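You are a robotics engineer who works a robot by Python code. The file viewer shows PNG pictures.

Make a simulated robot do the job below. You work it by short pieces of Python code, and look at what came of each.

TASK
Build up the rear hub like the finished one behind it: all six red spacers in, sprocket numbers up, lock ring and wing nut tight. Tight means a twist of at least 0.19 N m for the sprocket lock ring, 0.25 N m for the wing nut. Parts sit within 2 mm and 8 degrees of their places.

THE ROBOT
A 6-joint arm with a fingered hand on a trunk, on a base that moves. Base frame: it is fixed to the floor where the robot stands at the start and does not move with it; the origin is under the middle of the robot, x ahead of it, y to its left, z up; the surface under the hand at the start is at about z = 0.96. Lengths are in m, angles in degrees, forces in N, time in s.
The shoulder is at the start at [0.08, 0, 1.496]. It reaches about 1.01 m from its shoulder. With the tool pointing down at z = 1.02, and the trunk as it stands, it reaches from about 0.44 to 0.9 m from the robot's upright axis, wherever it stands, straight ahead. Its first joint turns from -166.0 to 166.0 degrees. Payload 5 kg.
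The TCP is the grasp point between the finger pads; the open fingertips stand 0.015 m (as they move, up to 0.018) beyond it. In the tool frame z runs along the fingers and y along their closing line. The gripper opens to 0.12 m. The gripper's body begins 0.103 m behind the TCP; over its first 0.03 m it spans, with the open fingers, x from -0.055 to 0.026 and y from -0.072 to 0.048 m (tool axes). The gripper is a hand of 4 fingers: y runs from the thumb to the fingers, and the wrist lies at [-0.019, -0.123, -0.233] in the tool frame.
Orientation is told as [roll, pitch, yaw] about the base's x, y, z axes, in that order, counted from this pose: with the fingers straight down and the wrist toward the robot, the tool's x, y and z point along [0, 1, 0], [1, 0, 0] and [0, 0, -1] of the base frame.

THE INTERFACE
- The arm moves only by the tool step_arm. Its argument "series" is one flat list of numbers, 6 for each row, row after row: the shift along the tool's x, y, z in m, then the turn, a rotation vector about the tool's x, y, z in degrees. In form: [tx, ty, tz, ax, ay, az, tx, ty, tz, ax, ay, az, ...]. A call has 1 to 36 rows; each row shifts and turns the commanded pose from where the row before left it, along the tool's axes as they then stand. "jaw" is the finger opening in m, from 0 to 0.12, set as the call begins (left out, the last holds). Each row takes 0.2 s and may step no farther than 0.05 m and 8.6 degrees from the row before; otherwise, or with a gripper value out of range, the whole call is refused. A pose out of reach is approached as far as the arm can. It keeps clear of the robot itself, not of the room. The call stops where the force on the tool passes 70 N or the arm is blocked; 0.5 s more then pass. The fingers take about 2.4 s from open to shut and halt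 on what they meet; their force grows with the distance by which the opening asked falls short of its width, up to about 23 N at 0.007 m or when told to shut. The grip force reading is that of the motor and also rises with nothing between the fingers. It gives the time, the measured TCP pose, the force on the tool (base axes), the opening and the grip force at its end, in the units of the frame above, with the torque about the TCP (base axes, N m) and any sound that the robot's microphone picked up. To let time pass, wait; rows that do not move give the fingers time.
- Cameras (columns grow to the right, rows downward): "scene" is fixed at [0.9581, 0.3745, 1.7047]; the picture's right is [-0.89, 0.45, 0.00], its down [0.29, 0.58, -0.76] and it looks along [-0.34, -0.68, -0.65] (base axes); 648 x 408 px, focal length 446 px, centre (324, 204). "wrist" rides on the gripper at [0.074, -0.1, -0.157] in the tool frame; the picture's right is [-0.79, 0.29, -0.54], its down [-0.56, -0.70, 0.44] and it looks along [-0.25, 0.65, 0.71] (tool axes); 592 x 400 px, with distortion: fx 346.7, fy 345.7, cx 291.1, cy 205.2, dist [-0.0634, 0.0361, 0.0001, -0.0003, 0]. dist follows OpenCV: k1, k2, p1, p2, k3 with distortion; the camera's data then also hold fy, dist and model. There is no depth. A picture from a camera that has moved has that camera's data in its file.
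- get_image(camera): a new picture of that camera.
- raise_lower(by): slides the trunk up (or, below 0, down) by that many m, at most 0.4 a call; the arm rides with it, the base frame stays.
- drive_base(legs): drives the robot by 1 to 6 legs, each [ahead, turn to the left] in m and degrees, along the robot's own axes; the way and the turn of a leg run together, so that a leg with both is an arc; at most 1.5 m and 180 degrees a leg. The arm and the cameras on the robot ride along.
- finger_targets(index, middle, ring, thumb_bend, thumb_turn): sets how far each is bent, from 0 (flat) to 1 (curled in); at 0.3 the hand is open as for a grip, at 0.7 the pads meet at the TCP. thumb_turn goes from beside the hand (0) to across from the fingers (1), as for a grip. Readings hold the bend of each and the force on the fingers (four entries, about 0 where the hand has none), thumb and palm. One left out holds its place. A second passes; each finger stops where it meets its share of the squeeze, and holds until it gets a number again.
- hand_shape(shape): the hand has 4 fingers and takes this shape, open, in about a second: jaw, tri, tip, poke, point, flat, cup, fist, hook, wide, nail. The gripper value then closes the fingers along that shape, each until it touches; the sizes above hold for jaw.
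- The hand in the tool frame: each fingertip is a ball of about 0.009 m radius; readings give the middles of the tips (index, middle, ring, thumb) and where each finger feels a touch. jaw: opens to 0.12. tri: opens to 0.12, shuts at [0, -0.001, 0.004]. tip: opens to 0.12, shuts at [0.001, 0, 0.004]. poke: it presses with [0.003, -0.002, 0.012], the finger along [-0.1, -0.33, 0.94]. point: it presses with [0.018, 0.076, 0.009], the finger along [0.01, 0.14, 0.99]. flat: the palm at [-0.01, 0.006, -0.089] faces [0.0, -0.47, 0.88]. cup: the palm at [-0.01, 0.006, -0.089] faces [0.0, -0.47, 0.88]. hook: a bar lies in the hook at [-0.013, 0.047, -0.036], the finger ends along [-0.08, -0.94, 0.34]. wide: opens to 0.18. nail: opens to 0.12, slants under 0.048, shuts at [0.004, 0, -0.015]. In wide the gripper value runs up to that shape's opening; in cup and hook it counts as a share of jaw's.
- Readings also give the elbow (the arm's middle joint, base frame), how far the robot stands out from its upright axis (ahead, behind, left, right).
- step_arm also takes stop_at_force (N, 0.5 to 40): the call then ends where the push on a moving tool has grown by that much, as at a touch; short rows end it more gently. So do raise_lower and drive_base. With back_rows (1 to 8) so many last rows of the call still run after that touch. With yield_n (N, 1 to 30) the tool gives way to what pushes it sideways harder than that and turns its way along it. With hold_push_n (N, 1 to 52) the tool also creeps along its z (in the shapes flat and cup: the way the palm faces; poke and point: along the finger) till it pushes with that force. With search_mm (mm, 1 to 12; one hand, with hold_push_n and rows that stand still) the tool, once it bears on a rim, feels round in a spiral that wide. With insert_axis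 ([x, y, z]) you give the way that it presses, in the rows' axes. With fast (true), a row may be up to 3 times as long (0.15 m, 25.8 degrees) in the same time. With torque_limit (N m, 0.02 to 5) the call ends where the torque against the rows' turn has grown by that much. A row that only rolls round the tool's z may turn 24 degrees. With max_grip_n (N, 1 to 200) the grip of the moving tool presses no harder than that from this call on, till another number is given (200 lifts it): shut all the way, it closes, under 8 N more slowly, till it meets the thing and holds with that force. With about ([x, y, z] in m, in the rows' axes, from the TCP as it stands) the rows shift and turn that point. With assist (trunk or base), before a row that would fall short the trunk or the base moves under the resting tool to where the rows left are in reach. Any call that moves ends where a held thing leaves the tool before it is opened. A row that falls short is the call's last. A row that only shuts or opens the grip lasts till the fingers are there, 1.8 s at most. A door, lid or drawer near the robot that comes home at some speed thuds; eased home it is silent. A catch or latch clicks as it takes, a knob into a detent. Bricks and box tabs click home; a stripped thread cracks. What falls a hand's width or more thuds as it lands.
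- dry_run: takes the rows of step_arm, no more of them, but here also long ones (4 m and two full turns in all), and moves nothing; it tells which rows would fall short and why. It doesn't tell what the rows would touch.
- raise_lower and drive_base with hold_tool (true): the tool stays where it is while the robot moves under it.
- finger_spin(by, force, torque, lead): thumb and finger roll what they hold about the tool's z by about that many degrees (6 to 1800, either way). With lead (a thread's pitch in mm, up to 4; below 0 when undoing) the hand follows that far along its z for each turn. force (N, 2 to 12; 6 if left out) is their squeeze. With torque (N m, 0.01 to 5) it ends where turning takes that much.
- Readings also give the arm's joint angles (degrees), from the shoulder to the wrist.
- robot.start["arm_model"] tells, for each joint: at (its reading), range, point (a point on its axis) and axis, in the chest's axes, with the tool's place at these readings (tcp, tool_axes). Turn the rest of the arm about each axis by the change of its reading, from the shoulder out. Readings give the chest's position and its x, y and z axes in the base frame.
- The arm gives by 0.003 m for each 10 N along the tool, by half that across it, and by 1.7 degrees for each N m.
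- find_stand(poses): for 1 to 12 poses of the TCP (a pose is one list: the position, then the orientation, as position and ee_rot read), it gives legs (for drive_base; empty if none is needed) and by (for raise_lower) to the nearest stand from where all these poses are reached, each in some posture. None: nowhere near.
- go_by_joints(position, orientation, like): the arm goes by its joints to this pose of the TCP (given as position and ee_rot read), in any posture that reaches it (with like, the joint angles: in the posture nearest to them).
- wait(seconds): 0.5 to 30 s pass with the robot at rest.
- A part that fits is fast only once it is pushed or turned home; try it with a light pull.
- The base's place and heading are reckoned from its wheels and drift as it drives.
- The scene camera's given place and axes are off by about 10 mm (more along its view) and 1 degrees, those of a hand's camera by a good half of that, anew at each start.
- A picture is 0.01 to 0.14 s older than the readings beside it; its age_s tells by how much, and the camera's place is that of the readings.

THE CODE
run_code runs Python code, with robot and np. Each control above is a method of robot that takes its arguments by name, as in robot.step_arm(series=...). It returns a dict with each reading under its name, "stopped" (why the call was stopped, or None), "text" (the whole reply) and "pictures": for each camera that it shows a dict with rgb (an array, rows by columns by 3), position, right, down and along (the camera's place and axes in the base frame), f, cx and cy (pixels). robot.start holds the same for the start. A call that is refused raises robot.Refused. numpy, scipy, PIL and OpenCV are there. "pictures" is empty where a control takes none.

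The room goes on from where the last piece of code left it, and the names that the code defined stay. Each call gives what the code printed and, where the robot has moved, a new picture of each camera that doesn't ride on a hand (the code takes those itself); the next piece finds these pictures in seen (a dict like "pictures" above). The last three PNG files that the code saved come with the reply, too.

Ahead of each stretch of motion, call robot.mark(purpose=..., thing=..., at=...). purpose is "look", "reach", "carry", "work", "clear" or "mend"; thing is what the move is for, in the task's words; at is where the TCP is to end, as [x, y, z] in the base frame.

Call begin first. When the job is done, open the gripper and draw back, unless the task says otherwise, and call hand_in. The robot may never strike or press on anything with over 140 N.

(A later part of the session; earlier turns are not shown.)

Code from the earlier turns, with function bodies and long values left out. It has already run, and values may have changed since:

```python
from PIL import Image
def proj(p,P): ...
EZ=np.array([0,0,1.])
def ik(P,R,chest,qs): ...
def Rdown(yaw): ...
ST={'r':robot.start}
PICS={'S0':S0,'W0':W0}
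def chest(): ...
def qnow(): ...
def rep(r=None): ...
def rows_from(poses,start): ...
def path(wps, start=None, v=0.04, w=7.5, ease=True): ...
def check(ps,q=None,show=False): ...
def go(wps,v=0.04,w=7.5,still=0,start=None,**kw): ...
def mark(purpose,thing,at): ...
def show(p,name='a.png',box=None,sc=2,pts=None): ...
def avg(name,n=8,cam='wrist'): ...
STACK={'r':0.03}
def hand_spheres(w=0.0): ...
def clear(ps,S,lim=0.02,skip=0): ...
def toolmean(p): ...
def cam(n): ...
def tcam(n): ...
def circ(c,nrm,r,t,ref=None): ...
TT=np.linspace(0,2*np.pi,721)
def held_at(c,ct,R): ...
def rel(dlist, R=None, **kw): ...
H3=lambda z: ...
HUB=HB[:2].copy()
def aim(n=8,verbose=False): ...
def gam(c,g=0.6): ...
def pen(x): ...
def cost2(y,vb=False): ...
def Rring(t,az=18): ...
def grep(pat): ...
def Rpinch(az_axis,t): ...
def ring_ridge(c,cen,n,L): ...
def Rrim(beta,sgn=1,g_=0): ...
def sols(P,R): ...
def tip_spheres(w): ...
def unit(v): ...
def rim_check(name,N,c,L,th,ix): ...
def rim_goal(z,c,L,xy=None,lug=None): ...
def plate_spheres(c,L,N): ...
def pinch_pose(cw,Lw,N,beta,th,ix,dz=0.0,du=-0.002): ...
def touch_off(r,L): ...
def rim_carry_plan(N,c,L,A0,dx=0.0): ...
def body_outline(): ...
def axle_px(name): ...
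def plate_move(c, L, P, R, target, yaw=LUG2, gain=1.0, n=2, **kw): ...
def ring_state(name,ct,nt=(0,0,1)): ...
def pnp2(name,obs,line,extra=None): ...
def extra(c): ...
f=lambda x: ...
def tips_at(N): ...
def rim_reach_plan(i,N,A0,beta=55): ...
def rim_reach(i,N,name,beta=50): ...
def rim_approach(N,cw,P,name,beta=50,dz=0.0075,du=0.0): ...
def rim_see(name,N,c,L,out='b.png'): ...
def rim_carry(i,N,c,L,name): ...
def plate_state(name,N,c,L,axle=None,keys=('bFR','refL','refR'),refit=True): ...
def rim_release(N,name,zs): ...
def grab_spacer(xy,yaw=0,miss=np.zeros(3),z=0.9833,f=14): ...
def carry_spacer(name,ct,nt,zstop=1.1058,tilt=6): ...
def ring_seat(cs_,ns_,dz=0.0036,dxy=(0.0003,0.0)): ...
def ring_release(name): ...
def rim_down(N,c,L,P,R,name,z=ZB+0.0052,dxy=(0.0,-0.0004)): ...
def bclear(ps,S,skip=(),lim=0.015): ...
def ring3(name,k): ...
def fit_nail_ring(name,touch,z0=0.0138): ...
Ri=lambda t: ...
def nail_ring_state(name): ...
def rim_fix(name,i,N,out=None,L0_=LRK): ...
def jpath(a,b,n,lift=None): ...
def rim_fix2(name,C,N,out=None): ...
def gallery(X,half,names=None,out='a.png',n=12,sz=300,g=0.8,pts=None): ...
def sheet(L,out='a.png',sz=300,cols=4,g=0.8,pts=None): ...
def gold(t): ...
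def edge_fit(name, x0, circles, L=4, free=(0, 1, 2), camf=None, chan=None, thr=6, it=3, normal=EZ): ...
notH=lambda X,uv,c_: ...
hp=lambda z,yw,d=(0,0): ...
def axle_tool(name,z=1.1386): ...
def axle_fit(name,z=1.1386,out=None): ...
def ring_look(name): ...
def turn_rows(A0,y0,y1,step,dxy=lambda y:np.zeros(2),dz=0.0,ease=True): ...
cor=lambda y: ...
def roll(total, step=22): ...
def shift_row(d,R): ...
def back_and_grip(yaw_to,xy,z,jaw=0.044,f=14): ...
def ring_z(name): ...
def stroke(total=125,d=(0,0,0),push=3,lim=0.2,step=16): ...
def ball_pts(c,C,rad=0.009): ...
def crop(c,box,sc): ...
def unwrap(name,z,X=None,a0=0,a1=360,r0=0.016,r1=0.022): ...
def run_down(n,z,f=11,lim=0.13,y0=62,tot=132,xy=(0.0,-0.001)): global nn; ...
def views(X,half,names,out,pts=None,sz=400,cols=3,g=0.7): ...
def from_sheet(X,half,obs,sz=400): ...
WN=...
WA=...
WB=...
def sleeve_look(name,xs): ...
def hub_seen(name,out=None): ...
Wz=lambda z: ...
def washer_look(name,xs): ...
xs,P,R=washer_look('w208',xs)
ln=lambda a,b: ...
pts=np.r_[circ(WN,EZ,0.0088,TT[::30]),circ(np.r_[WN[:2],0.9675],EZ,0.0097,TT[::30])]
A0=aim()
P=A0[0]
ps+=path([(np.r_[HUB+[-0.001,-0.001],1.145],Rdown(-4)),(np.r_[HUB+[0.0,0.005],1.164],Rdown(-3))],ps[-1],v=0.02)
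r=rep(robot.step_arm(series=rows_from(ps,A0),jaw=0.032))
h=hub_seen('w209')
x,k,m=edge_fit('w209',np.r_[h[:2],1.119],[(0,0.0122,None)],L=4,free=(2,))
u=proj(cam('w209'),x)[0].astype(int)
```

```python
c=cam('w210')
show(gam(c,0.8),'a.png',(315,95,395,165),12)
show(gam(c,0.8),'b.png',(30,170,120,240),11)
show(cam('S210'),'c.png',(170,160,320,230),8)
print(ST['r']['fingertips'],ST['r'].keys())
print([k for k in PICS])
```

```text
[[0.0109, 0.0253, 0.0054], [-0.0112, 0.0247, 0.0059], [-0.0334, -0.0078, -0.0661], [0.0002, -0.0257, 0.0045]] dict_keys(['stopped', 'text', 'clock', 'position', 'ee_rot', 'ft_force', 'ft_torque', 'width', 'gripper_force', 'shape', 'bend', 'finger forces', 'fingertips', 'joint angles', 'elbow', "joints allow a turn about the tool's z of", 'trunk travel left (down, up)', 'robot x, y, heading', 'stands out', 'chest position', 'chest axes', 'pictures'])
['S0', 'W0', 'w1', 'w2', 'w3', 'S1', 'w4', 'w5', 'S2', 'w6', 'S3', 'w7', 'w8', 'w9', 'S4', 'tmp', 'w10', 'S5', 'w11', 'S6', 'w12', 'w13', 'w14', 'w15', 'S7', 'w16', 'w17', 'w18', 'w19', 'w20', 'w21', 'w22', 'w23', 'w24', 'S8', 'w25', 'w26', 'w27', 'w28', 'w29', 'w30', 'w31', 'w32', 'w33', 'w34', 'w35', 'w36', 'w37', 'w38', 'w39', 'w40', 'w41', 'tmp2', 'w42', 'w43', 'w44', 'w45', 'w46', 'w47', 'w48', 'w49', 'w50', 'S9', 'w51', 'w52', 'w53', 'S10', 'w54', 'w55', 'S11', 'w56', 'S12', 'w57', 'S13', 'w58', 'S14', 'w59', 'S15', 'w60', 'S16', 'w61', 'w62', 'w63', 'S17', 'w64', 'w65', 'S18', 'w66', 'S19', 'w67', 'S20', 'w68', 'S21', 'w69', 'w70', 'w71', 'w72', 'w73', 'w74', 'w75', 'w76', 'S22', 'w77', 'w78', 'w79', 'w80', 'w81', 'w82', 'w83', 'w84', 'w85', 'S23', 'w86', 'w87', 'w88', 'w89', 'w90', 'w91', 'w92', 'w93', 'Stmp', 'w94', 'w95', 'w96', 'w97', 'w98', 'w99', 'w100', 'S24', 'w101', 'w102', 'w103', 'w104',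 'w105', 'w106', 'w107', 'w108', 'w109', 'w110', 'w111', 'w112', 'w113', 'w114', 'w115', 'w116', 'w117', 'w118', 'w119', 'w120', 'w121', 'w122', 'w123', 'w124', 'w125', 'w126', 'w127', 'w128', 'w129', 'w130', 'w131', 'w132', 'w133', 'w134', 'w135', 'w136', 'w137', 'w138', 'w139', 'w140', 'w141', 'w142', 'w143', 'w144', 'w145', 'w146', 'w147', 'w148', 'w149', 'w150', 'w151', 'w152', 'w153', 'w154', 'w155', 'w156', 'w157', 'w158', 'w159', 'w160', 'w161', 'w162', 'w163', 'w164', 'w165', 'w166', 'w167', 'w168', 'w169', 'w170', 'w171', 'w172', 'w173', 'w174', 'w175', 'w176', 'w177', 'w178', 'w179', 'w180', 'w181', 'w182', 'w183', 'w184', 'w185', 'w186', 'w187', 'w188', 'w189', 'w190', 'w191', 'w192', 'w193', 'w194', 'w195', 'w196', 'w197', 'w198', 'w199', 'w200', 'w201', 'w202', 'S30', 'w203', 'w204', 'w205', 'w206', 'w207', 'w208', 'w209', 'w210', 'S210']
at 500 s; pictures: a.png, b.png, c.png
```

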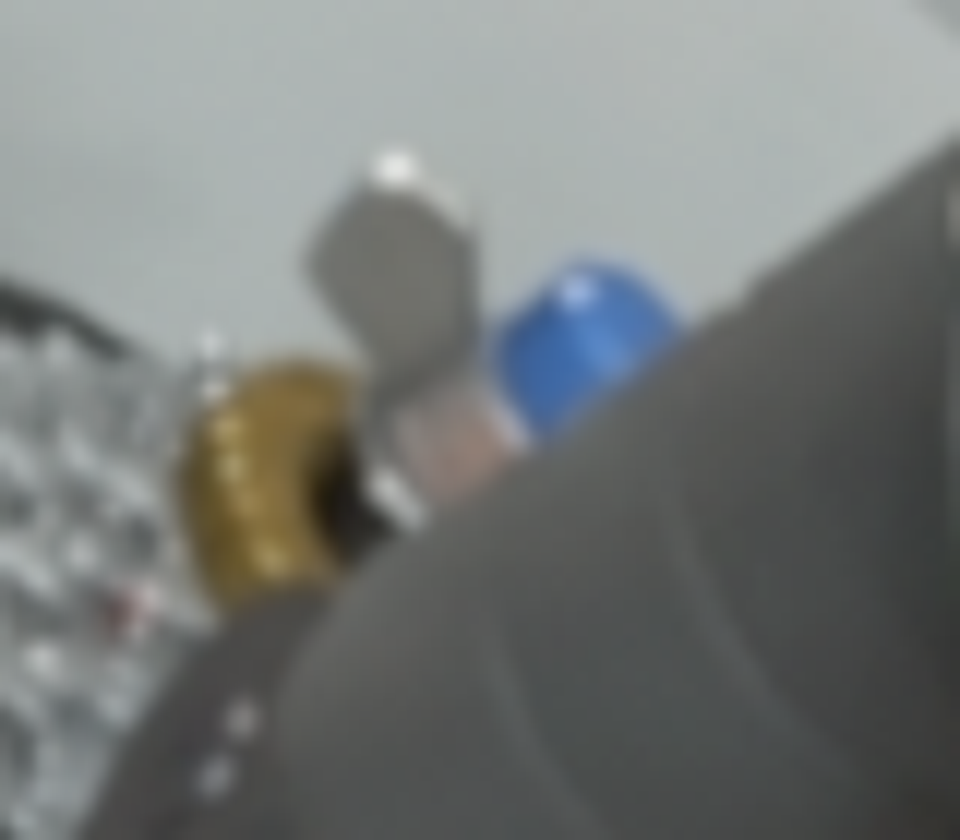

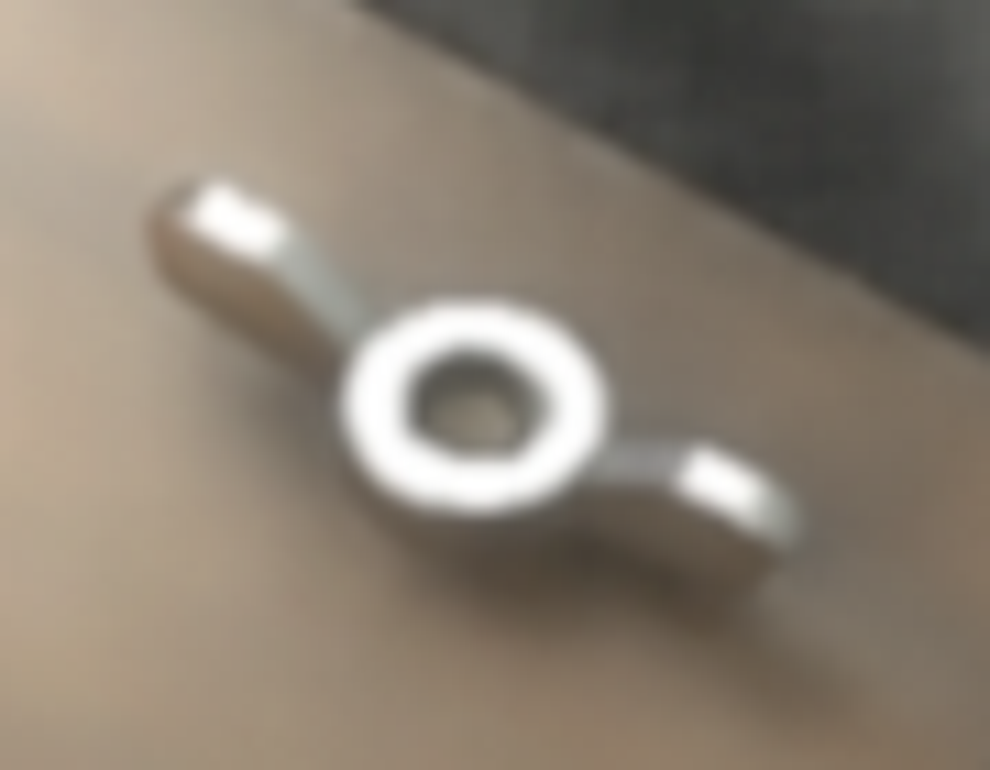

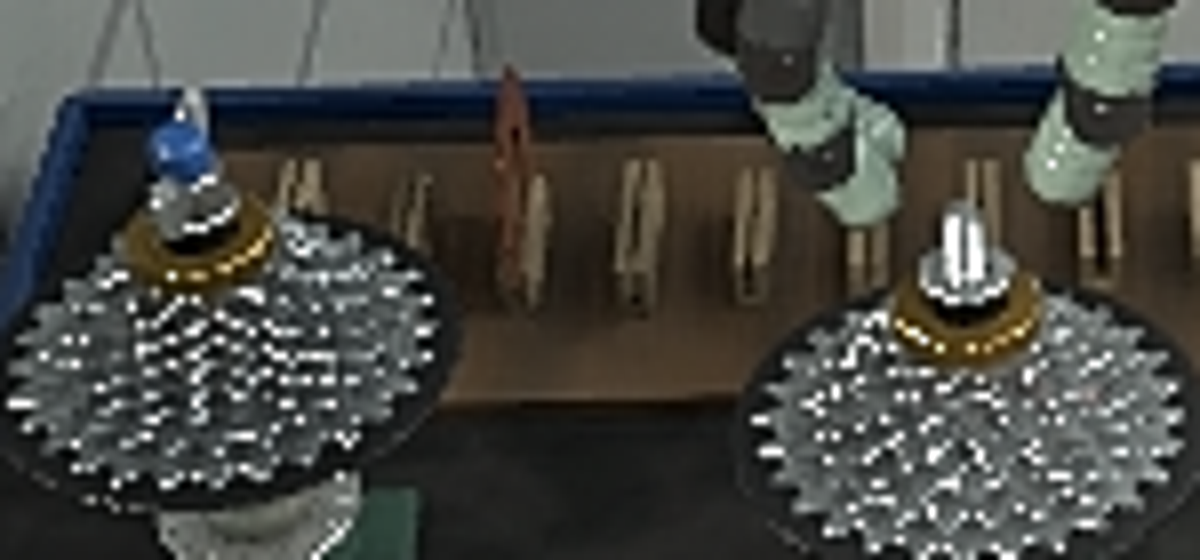

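```python
Rw=Rdown(2);Gw=np.r_[WN[:2]-(Rw@np.array([0,0.0018,0]))[:2],0.9833]
A0=aim()
wps=[((0.772,0.030,1.164),Rdown(-2)),((0.800,0.110,1.105),Rdown(1)),(Gw+[-0.001,-0.003,0.050],Rw),(Gw+[0,0,0.019],Rw)]
ps=path(wps,A0,0.035);check(ps);clear(ps,hand_spheres(0.032));bclear(ps,hand_spheres(0.032))
mark('reach','wing nut',Gw)
go(wps,v=0.035,start=A0)
avg('w211',6);c=cam('w211')
x,k,m=edge_fit('w211',WN,[(0,0.009,None),(0,0.0048,None)],free=(0,1));print((x-WN)*1000,k,m)
u=proj(c,WN)[0].astype(int);show(gam(c,0.8),'a.png',(u[0]-70,u[1]-60,u[0]+70,u[1]+60),7,pts=np.r_[circ(x,EZ,0.009,TT[::20]),circ(x,EZ,0.0048,TT[::20])])
P,R=toolmean(PICS['w211']);print('nut in tool',R.T@(x-P)*1000, aim()[0]-P)
```

```text
rows 9 margin [154.  73.  20. 159.  13. 164.] err 0.0 maxstep [4. 1. 4. 2. 5. 2.] end [-10.   7. 102.  -5. -73.   8.]
clear {'board': (-0.0012, 8)}
{'wingA': (12.3, 8), 'wingB': (12.0, 8)}
rows 9 margin [154.  73.  20. 159.  13. 164.] err 0.0 maxstep [4. 1. 4. 2. 5. 2.] end [-10.   7. 102.  -5. -73.   8.]
t 502.4 P [0.808  0.1368 1.0015] rpy [-0.3  0.1  2.2] F [-1.  -1.3  0.5] T [-0.001 -0.022  0.   ] w 0.0311 gf 0.0 ff [0.0, 0.0, 0.1, 0.0, 0.0, 0.0] q [-10.1, 7.4, 0.0, 102.1, -5.1, -73.0, 7.8] stop None 
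[-0.4356 -1.6507  0.    ] 180 0.46349074004328517
nut in tool [-1.7134  2.6532 23.248 ] [ 0.0013 -0.0001  0.0009]
at 502 s; pictures: scene, a.png
```

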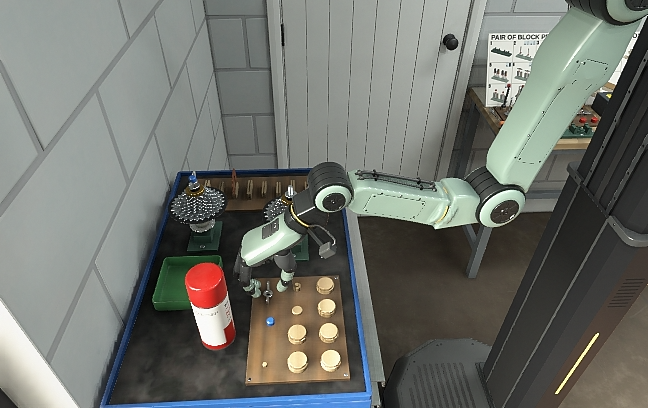

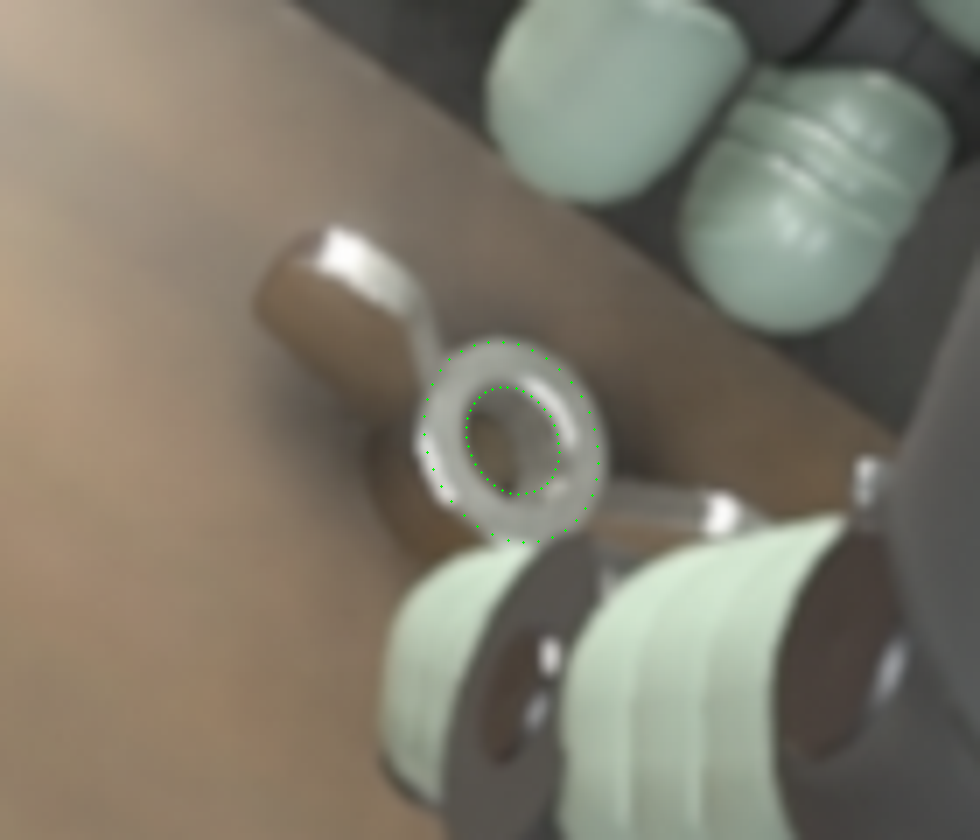

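```python
A0=aim();d=R@np.array([-0.0017,0.0008,0]);d[2]=0
r=rel([d*0.7+[0,0,-0.008],d*0.3+[0,0,-0.007],(0,0,-0.003),(0,0,-0.002),(0,0,0)],A0[1],stop_at_force=2.0,max_grip_n=12);print(r.get('touch'))
avg('w212',6);c=cam('w212')
x,k,m=edge_fit('w212',x,[(0,0.009,None),(0,0.0048,None)],free=(0,1));print((x-WN)*1000,k,m)
u=proj(c,WN)[0].astype(int);show(gam(c,0.8),'a.png',(u[0]-70,u[1]-60,u[0]+70,u[1]+60),7,pts=np.r_[circ(x,EZ,0.009,TT[::20]),circ(x,EZ,0.0048,TT[::20])])
P,R=toolmean(PICS['w212']);print('nut in tool',R.T@(x-P)*1000, aim()[0]-P)
```

```text
t 504.2 P [0.8108 0.1346 0.9836] rpy [-0.2  0.1  2.2] F [0.3 0.3 0.2] T [ 0.042  0.029 -0.01 ] w 0.0312 gf 0.2 ff [0.1, 0.0, 0.1, 0.1, 0.4, 0.0] q [-9.5, 7.2, 0.0, 99.4, -4.8, -70.0, 7.5] stop stopped in row 5: the force on the tool changed by as much as was asked; the commanded pose now lies on the row's line, as far along as the tool got 
[None, None, None, [0.0049, -0.0298, 0.016]]
[-0.1071 -0.5999  0.    ] 180 0.6118500964039915
nut in tool [1.8188 0.5178 5.4725] [-0.0002  0.0002  0.0002]
at 504 s; pictures: scene, a.png
```

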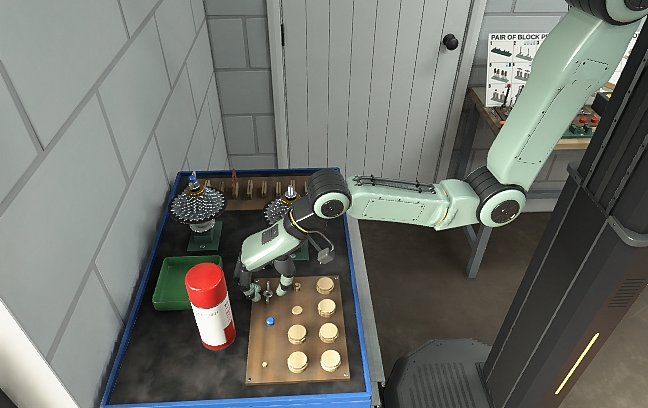

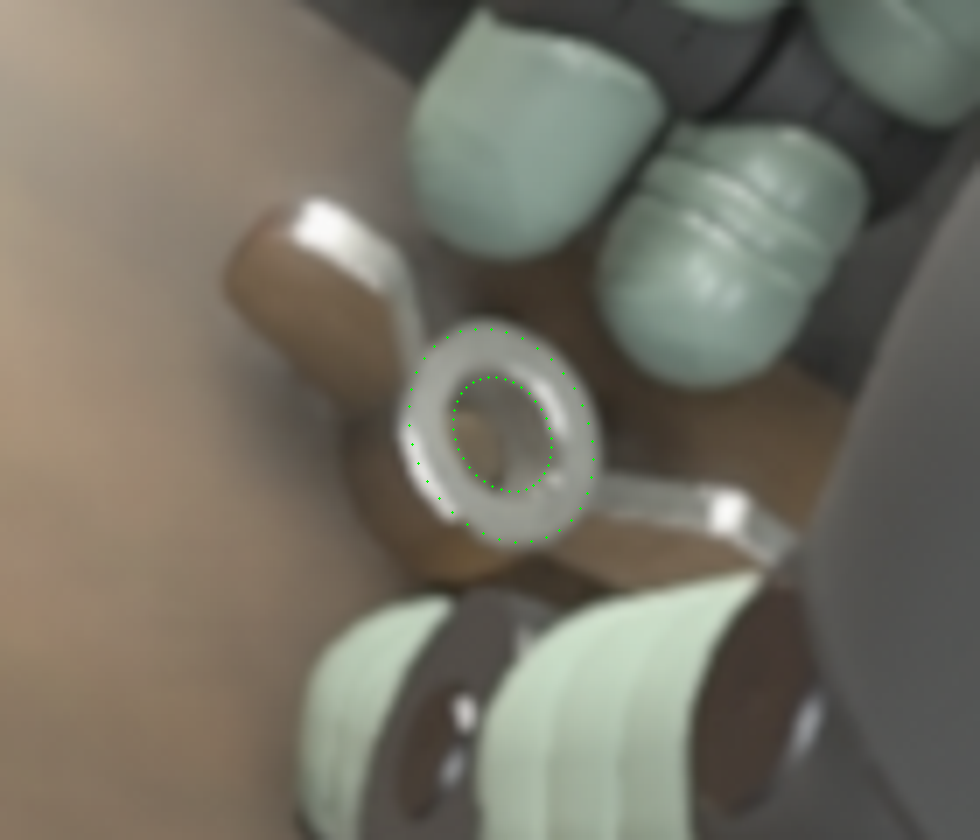

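```python
A0=aim()
r=rel([(-0.0004,0.0008,0.0002),(0,0,0),(0,0,0),(0,0,0),(0,0,0),(0,0,0)],A0[1],jaw=0.0,max_grip_n=14);print(r.get('touch'),r['fingertips'])
avg('w213',6);c=cam('w213')
x,k,m=edge_fit('w213',x,[(0,0.0093,None),(0,0.0048,None)],free=(0,1));print((x-WN)*1000,k,m)
u=proj(c,WN)[0].astype(int);show(gam(c,0.8),'a.png',(u[0]-70,u[1]-60,u[0]+70,u[1]+60),7,pts=np.r_[circ(x,EZ,0.0093,TT[::20]),circ(x,EZ,0.0048,TT[::20])])
P,R=toolmean(PICS['w213']);print('nut in tool',R.T@(x-P)*1000, aim()[0]-P)
```

```text
t 506.5 P [0.8095 0.1358 0.984 ] rpy [-0.2  0.1  2.2] F [ 0.1 -0.3  0.6] T [ 0.001  0.022 -0.01 ] w 0.008 gf 12.3 ff [7.6, 5.1, 0.1, 0.0, 11.1, 0.0] q [-9.7, 7.1, 0.0, 99.6, -5.0, -70.1, 7.7] stop None 
[[0.0079, 0.0076, 0.0049], [-0.0062, 0.008, 0.006], None, [0.0013, -0.0086, 0.0049]] [[0.0118, 0.0138, 0.0053], [-0.0099, 0.0122, 0.0037], [-0.033, -0.0059, -0.0772], [-0.0003, -0.0151, 0.0034]]
[-0.4076 -0.2436  0.    ] 139 0.5863617349941787
nut in tool [1.0322 1.3034 6.0699] [ 0.0006 -0.0004 -0.0007]
at 506 s; pictures: scene, a.png
```

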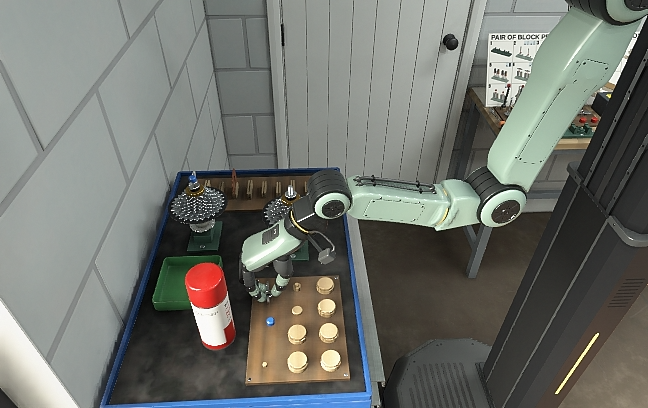

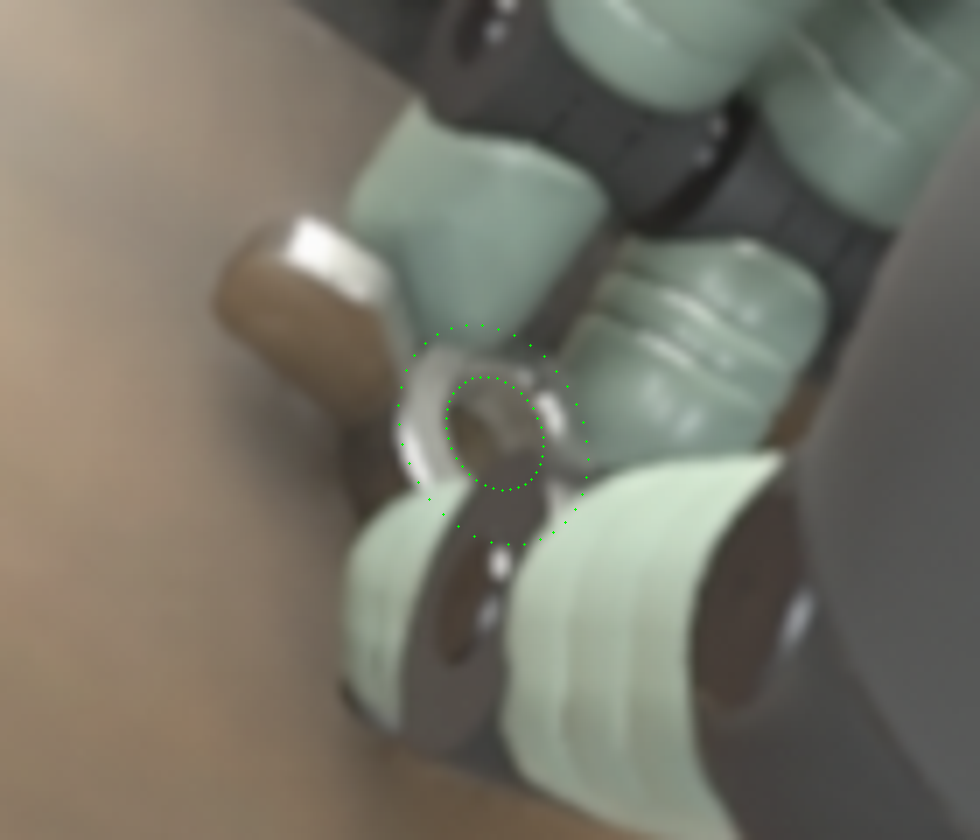

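```python
cN=np.array([0.0009,0.0011,0.0155])   # middle of the nut's underside in the tool frame
A0=aim();Rh=Rdown(45);Ph,_=held_at(H3(1.1386+0.006),cN,Rh)
wps=[(A0[0]+[0,0,0.008],A0[1]),(A0[0]+[0,0,0.03],A0[1]),((0.797,0.105,1.11),Rdown(18)),((0.776,0.040,1.168),Rdown(35)),(Ph+[0.002,0.006,0.006],Rdown(44)),(Ph,Rh)]
ps=path(wps,A0,0.025,6);check(ps);clear(ps,hand_spheres(0.012),skip=2);
NS=np.array([[x_,0,0.006,0.010] for x_ in (-0.02,0,0.02)]);clear(ps,NS,skip=2)
print(check([(Ph+[0,0,-0.006],Rdown(y)) for y in np.arange(45,-66,-10)],q=ik(Ph,Rh,chest(),qnow())[0]))
mark('carry','wing nut',Ph-[0,0,0.006])
r=go(wps,v=0.025,w=6,start=A0);print(r.get('touch'),r['fingertips'])
avg('w214',8);c=cam('w214');hs=hub_seen('w214','b.png')
P,R=toolmean(PICS['w214']);print('hub in tool',R.T@(np.r_[hs[:2],1.1386]-P)*1000)
u=proj(c,P+R@cN)[0].astype(int);show(gam(c,0.8),'a.png',(u[0]-70,u[1]-60,u[0]+70,u[1]+60),7,pts=np.r_[circ(P+R@(cN-[0,0,0.0095]),EZ,0.0096,TT[::20]),circ(P+R@cN,EZ,0.0096,TT[::20])])
```

```text
rows 13 margin [143.  73.  28. 128.   3. 127.] err 0.0 maxstep [4. 2. 3. 5. 5. 5.] end [  21.   20.  114.   36. -112.  -45.]
clear {'hub': (0.0099, 12)}
clear {'hub': (0.0041, 12)}
rows 12 margin [143.  76.  20. 125.   0. 124.] err 0.0 maxstep [3. 2. 4. 8. 4. 9.] end [  -6.   17.  118.  -39. -115.   48.]
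False
rows 13 margin [143.  73.  28. 128.   3. 127.] err 0.0 maxstep [4. 2. 3. 5. 5. 5.] end [  21.   20.  114.   36. -112.  -45.]
t 509.4 P [ 0.7626 -0.0151  1.1607] rpy [ 0.3  0.1 45. ] F [-0.1  0.1 -1.1] T [-0.008  0.018  0.02 ] w 0.0072 gf 13.7 ff [9.5, 4.3, 0.0, 0.0, 12.3, 0.0] q [20.5, 20.0, 0.0, 113.9, 36.3, -112.0, -44.8] stop None 
[[0.008, 0.0081, 0.0052], [-0.0079, 0.0068, 0.0065], None, [0.0015, -0.0076, 0.0052]] [[0.0117, 0.0131, 0.0046], [-0.0121, 0.0126, 0.0043], [-0.0326, -0.0044, -0.0788], [-0.0003, -0.0151, 0.0034]]
hub seen at [-0.2 -0.2] 108 0.43
hub in tool [ 0.5559 -1.4064 22.5094]
at 509 s; pictures: scene, b.png, a.png
```

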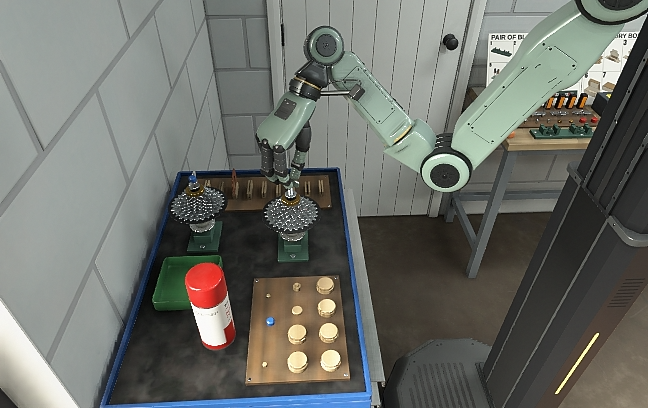

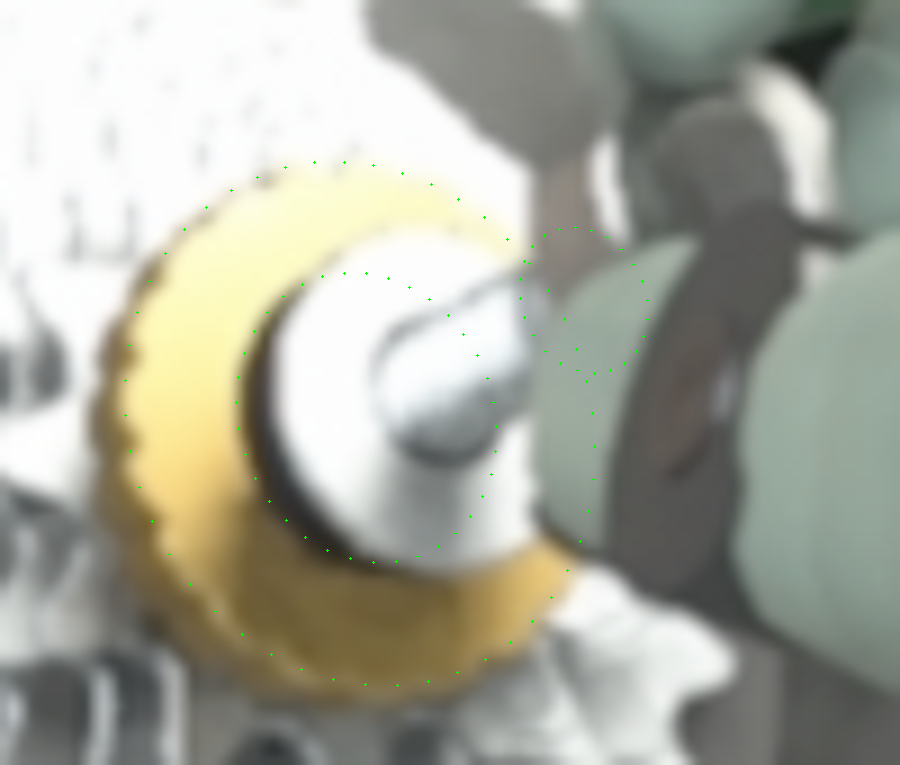

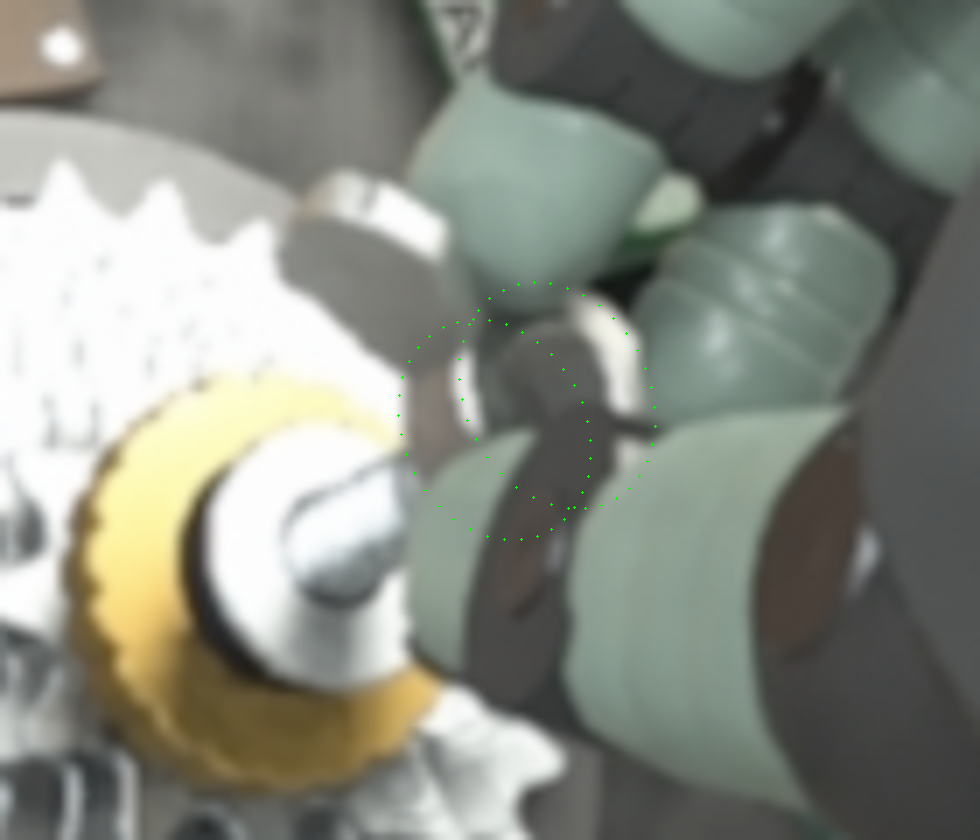

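```python
ims=[]
for n in ('w212','w213','w214'):
    c=tcam(n);u=proj(c,np.array([0.001,0.001,0.008]))[0].astype(int)
    show(gam(c,0.7),'t.png',(u[0]-48,u[1]-42,u[0]+32,u[1]+28),7,pts=np.r_[circ((0.0006,0.0011,0.0055),EZ,0.0096,TT[::20]),circ((0.0006,0.0011,0.0055),EZ,0.005,TT[::20]),circ((0.0006,0.0011,0.0155),EZ,0.0096,TT[::20])]);ims.append(np.array(Image.open('t.png')))
Image.fromarray(np.hstack(ims)).save('a.png')
avg('S214',8,'scene');show(cam('S214'),'b.png',(266,165,316,215),16)
print(cam('w213')['rgb'].mean(),cam('w214')['rgb'].mean())
```

```text
129.0409839527027 118.9030982545045
at 509 s; pictures: t.png, a.png, b.png
```

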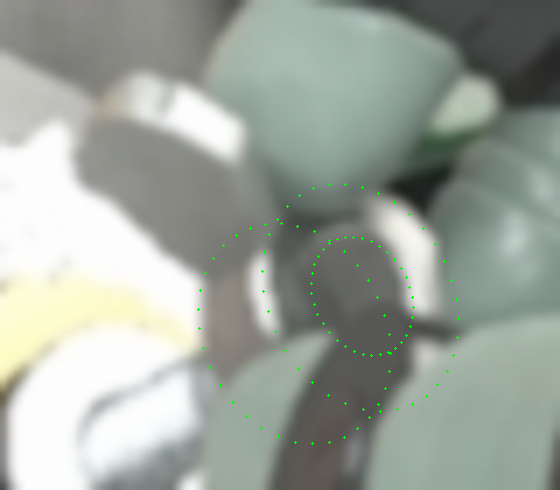

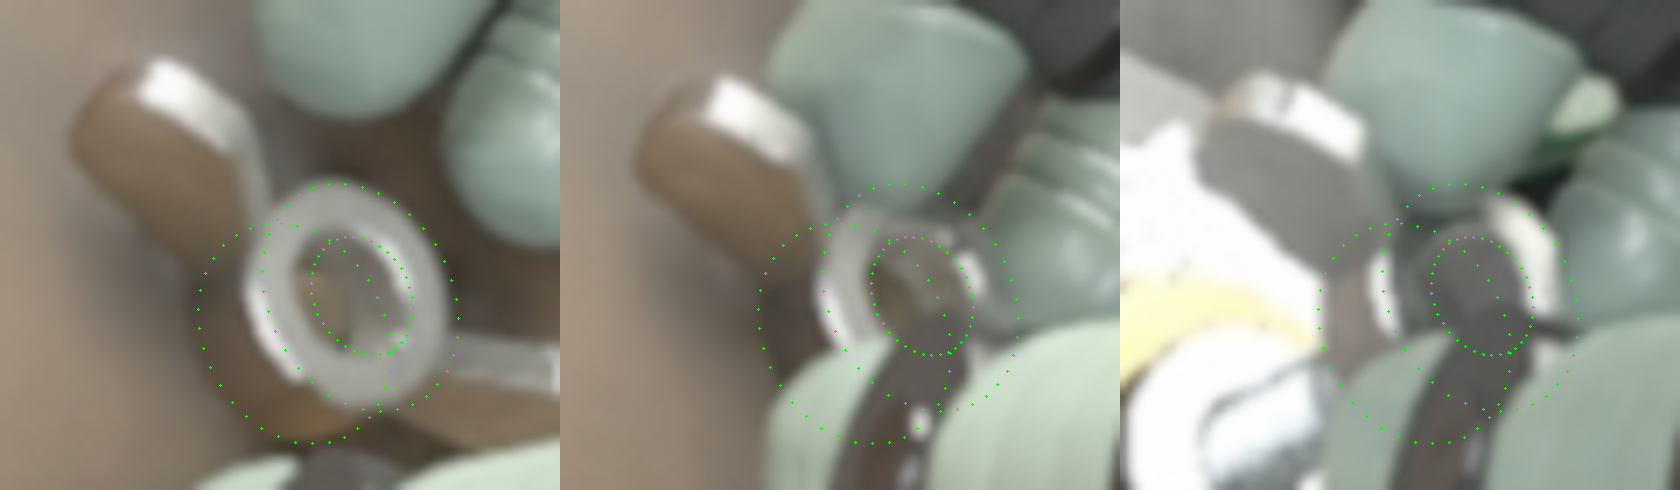

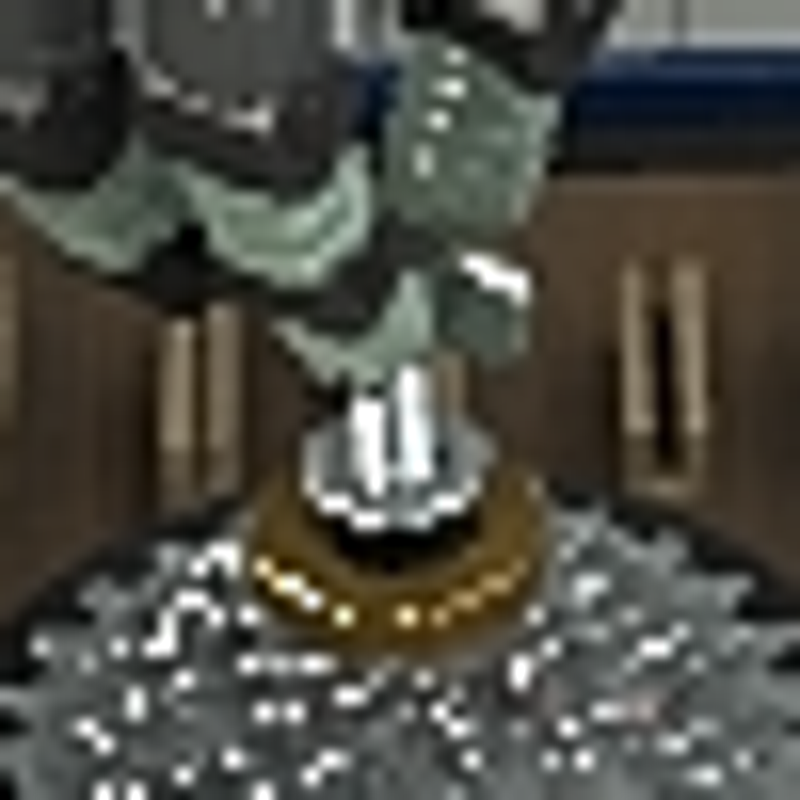

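```python
cN=np.array([0.0007,0.0010,0.0155])
def nut_look(name,out='a.png'):
    avg(name,8);c=cam(name);hs=hub_seen(name);P,R=toolmean(PICS[name])
    h=R.T@(np.r_[hs[:2],1.1386]-P);print('axle top - nut underside (tool)',((h-cN)*1000).round(1),'aim-P',((aim()[0]-P)*1000).round(1))
    u=proj(c,P+R@cN)[0].astype(int);show(gam(c,0.8),out,(u[0]-65,u[1]-55,u[0]+45,u[1]+45),8,pts=np.r_[circ(P+R@(cN-[0,0,0.01]),EZ,0.0096,TT[::20]),circ(P+R@cN,EZ,0.0096,TT[::20]),circ(np.r_[hs[:2],1.108],EZ,0.0195,TT[::15])])
    return R@(h-cN)
d=R@np.array([-0.0002,-0.0021,0]);d[2]=0;A0=aim()
r=rel([d*0.7+[0,0,-0.003],d*0.3+[0,0,-0.002]],A0[1],stop_at_force=2.5)
e=nut_look('w215')
```

```text
t 510.3 P [ 0.7599 -0.0174  1.1559] rpy [ 0.1  0.1 44.9] F [-0.5  0.9  0.2] T [0.005 0.013 0.01 ] w 0.0071 gf 14.3 ff [9.5, 4.3, 0.0, 0.0, 12.2, 0.0] q [20.7, 19.4, 0.0, 113.7, 36.1, -111.5, -45.5] stop None 
hub seen at [ 0.4 -0.4] 92 0.58
axle top - nut underside (tool) [-0.9  2.1  2.5] aim-P [-0.2 -0.6 -2.2]
at 510 s; pictures: scene, a.png
```

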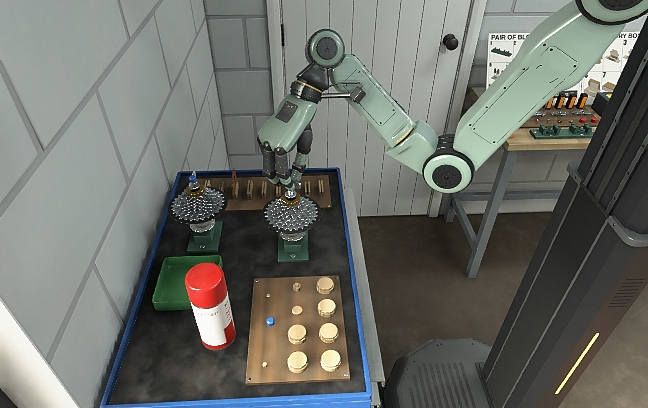

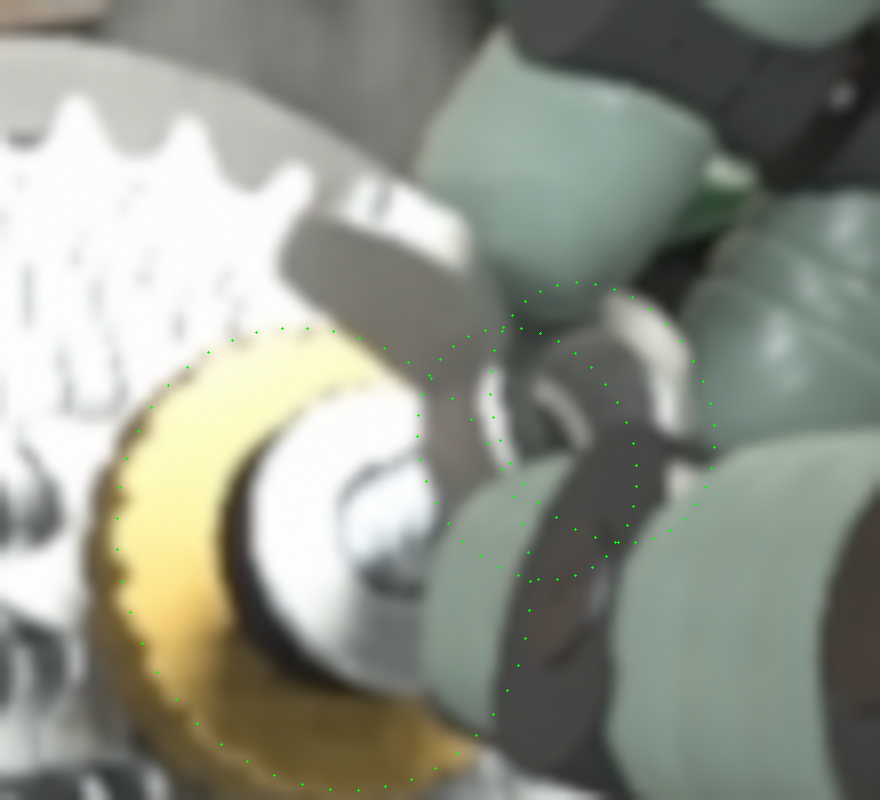

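```python
A0=aim();d=e*0.65;d[2]=0
r=rel([d+[0,0,-0.0003],(0,0,-0.0005)],A0[1],stop_at_force=2.5)
e=nut_look('w216')
```

```text
t 511.2 P [ 0.76   -0.0161  1.1556] rpy [ 0.1  0.1 44.9] F [-0.3 -0.3 -0.3] T [0.023 0.021 0.   ] w 0.0071 gf 13.7 ff [9.9, 4.3, 0.0, 0.0, 12.5, 0.0] q [20.6, 19.5, 0.0, 113.5, 35.9, -111.3, -45.5] stop None 
hub seen at [0.5 0.4] 93 0.51
axle top - nut underside (tool) [-0.1  1.1  1.2] aim-P [-0.  -1.  -1.4]
at 511 s; pictures: scene, a.png
```

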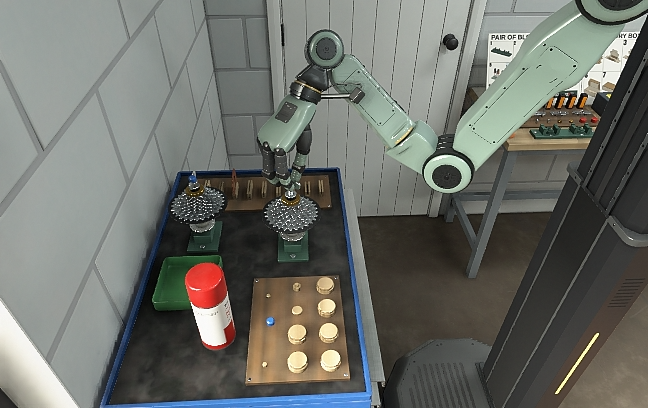

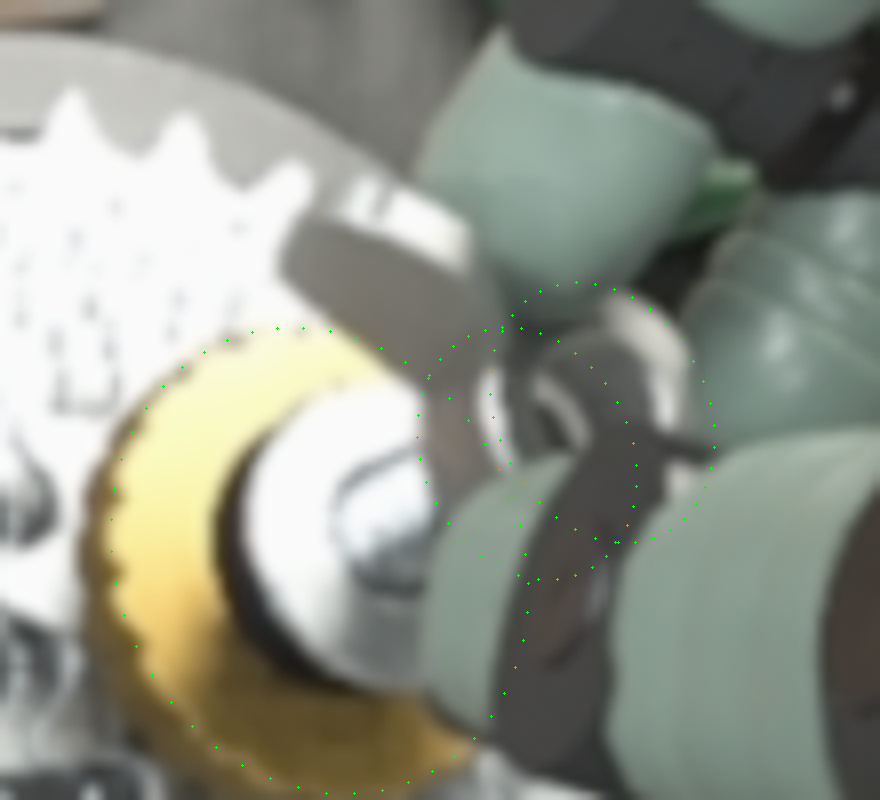

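```python
A0=aim();d=e*0.8;d[2]=0
r=rel([d+[0,0,-0.0005],(0,0,-0.0015),(0,0,-0.002),(0,0,-0.002),(0,0,-0.003),(0,0,-0.003),(0,0,-0.003),(0,0,-0.003)],A0[1],stop_at_force=2.5);print(r.get('touch'),r['fingertips'])
e=nut_look('w217')
```

```text
t 513.4 P [ 0.7613 -0.0171  1.1423] rpy [ 0.1  0.1 44.9] F [ 0.2 -0.4 -0.3] T [-0.036  0.006  0.01 ] w 0.0074 gf 12.0 ff [9.1, 4.0, 0.0, 0.0, 10.6, 0.0] q [20.6, 18.4, 0.0, 112.4, 35.4, -109.5, -46.9] stop stopped in row 8: the force on the tool changed by as much as was asked; the commanded pose now lies on the row's line, as far along as the tool got 
[[0.0072, 0.0086, 0.0057], [-0.0069, 0.0075, 0.0059], None, [0.0021, -0.0075, 0.006]] [[0.0117, 0.0131, 0.0046], [-0.0121, 0.0104, 0.0041], [-0.0326, -0.0044, -0.0788], [0.0008, -0.0155, 0.003]]
hub seen at [ 0.7 -0.3] 65 0.42
axle top - nut underside (tool) [  0.5   0.6 -12.6] aim-P [ 0.1  0.5 -1.3]
at 513 s; pictures: scene, a.png
```

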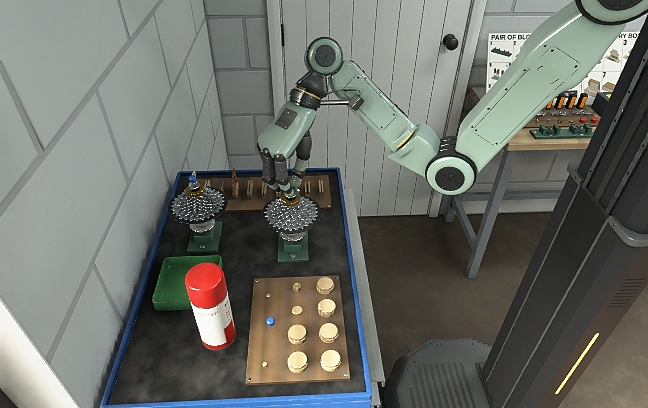

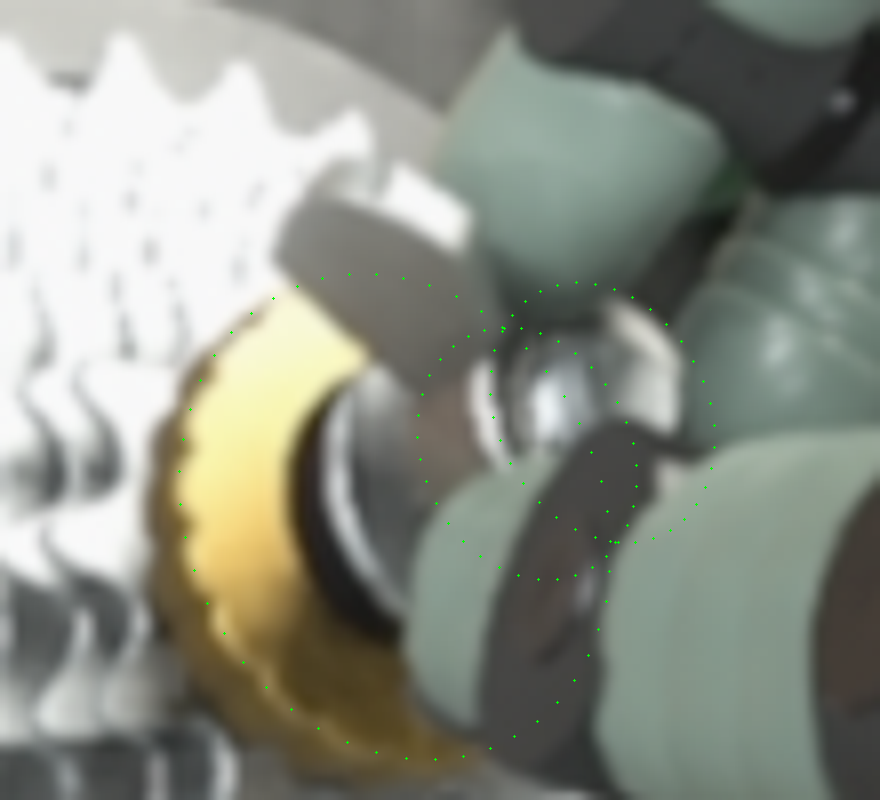

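```python
A0=aim();print(ST['r']["joints allow a turn about the tool's z of"])
mark('work','wing nut',A0[0])
r=rep(robot.step_arm(series=[0.]*12+roll(105,8.2)+[0.]*12,about=[0.0010,0.0012,0.0],hold_push_n=3,torque_limit=0.2));print(r.get('touch'),r['fingertips'],r.get('mean force'));print(r['text'][:600])
e=nut_look('w218')
```

```text
[110.0, -10.0]
t 517.4 P [ 0.7609 -0.0135  1.1423] rpy [  0.   -0.3 -60.2] F [-0.8  2.1  2.9] T [ 0.057 -0.03   0.06 ] w 0.0066 gf 14.2 ff [8.2, 5.4, 0.1, 0.0, 13.0, 0.0] q [-6.0, 14.5, 0.0, 118.4, -36.4, -111.2, 46.1] stop None 
[[0.0082, 0.0064, 0.0075], [-0.0086, 0.0075, 0.0063], None, [-0.0007, -0.0074, 0.0072]] [[0.0117, 0.011, 0.0043], [-0.0113, 0.0123, 0.0053], [-0.0326, -0.0044, -0.0788], [-0.0002, -0.0139, 0.0034]] [-0.07, 2.82, 2.9]
clock: 517.4
position: [0.6913, -0.3182, 1.1423]
ee_rot: [0.0, -0.3, -83.9]
ft_force: [0.1, 2.3, 2.9]
mean force: [-0.07, 2.82, 2.9]
ft_torque: [0.04, -0.05, 0.06]
width: 0.0066
gripper_force: 14.2
shape: tri
bend: [0.68, 0.68, 1.0, 0.67, 1.0]
finger forces: [8.2, 5.4, 0.1, 0.0, 13.0, 0.0]
fingertips: [[0.0117, 0.011, 0.0043], [-0.0113, 0.0123, 0.0053], [-0.0326, -0.0044, -0.0788], [-0.0002, -0.0139, 0.0034]]
touch: [[0.0082, 0.0064, 0.0075], [-0.0086, 0.0075, 0.0063], -, [-0.0007, -0.0074, 0.0072]]
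joint angles: [-6.0, 14.5, 0.0, 118.4, -36.4, -111.2, 46.1]
elbow: [0.3953, -0.1168, 1.1722]
jo
hub seen at [ 0.2 -1.3] 73 0.24
axle top - nut underside (tool) [ -0.6  -0.5 -12.2] aim-P [-0.   0.8 -1.6]
at 517 s; pictures: scene, a.png
```

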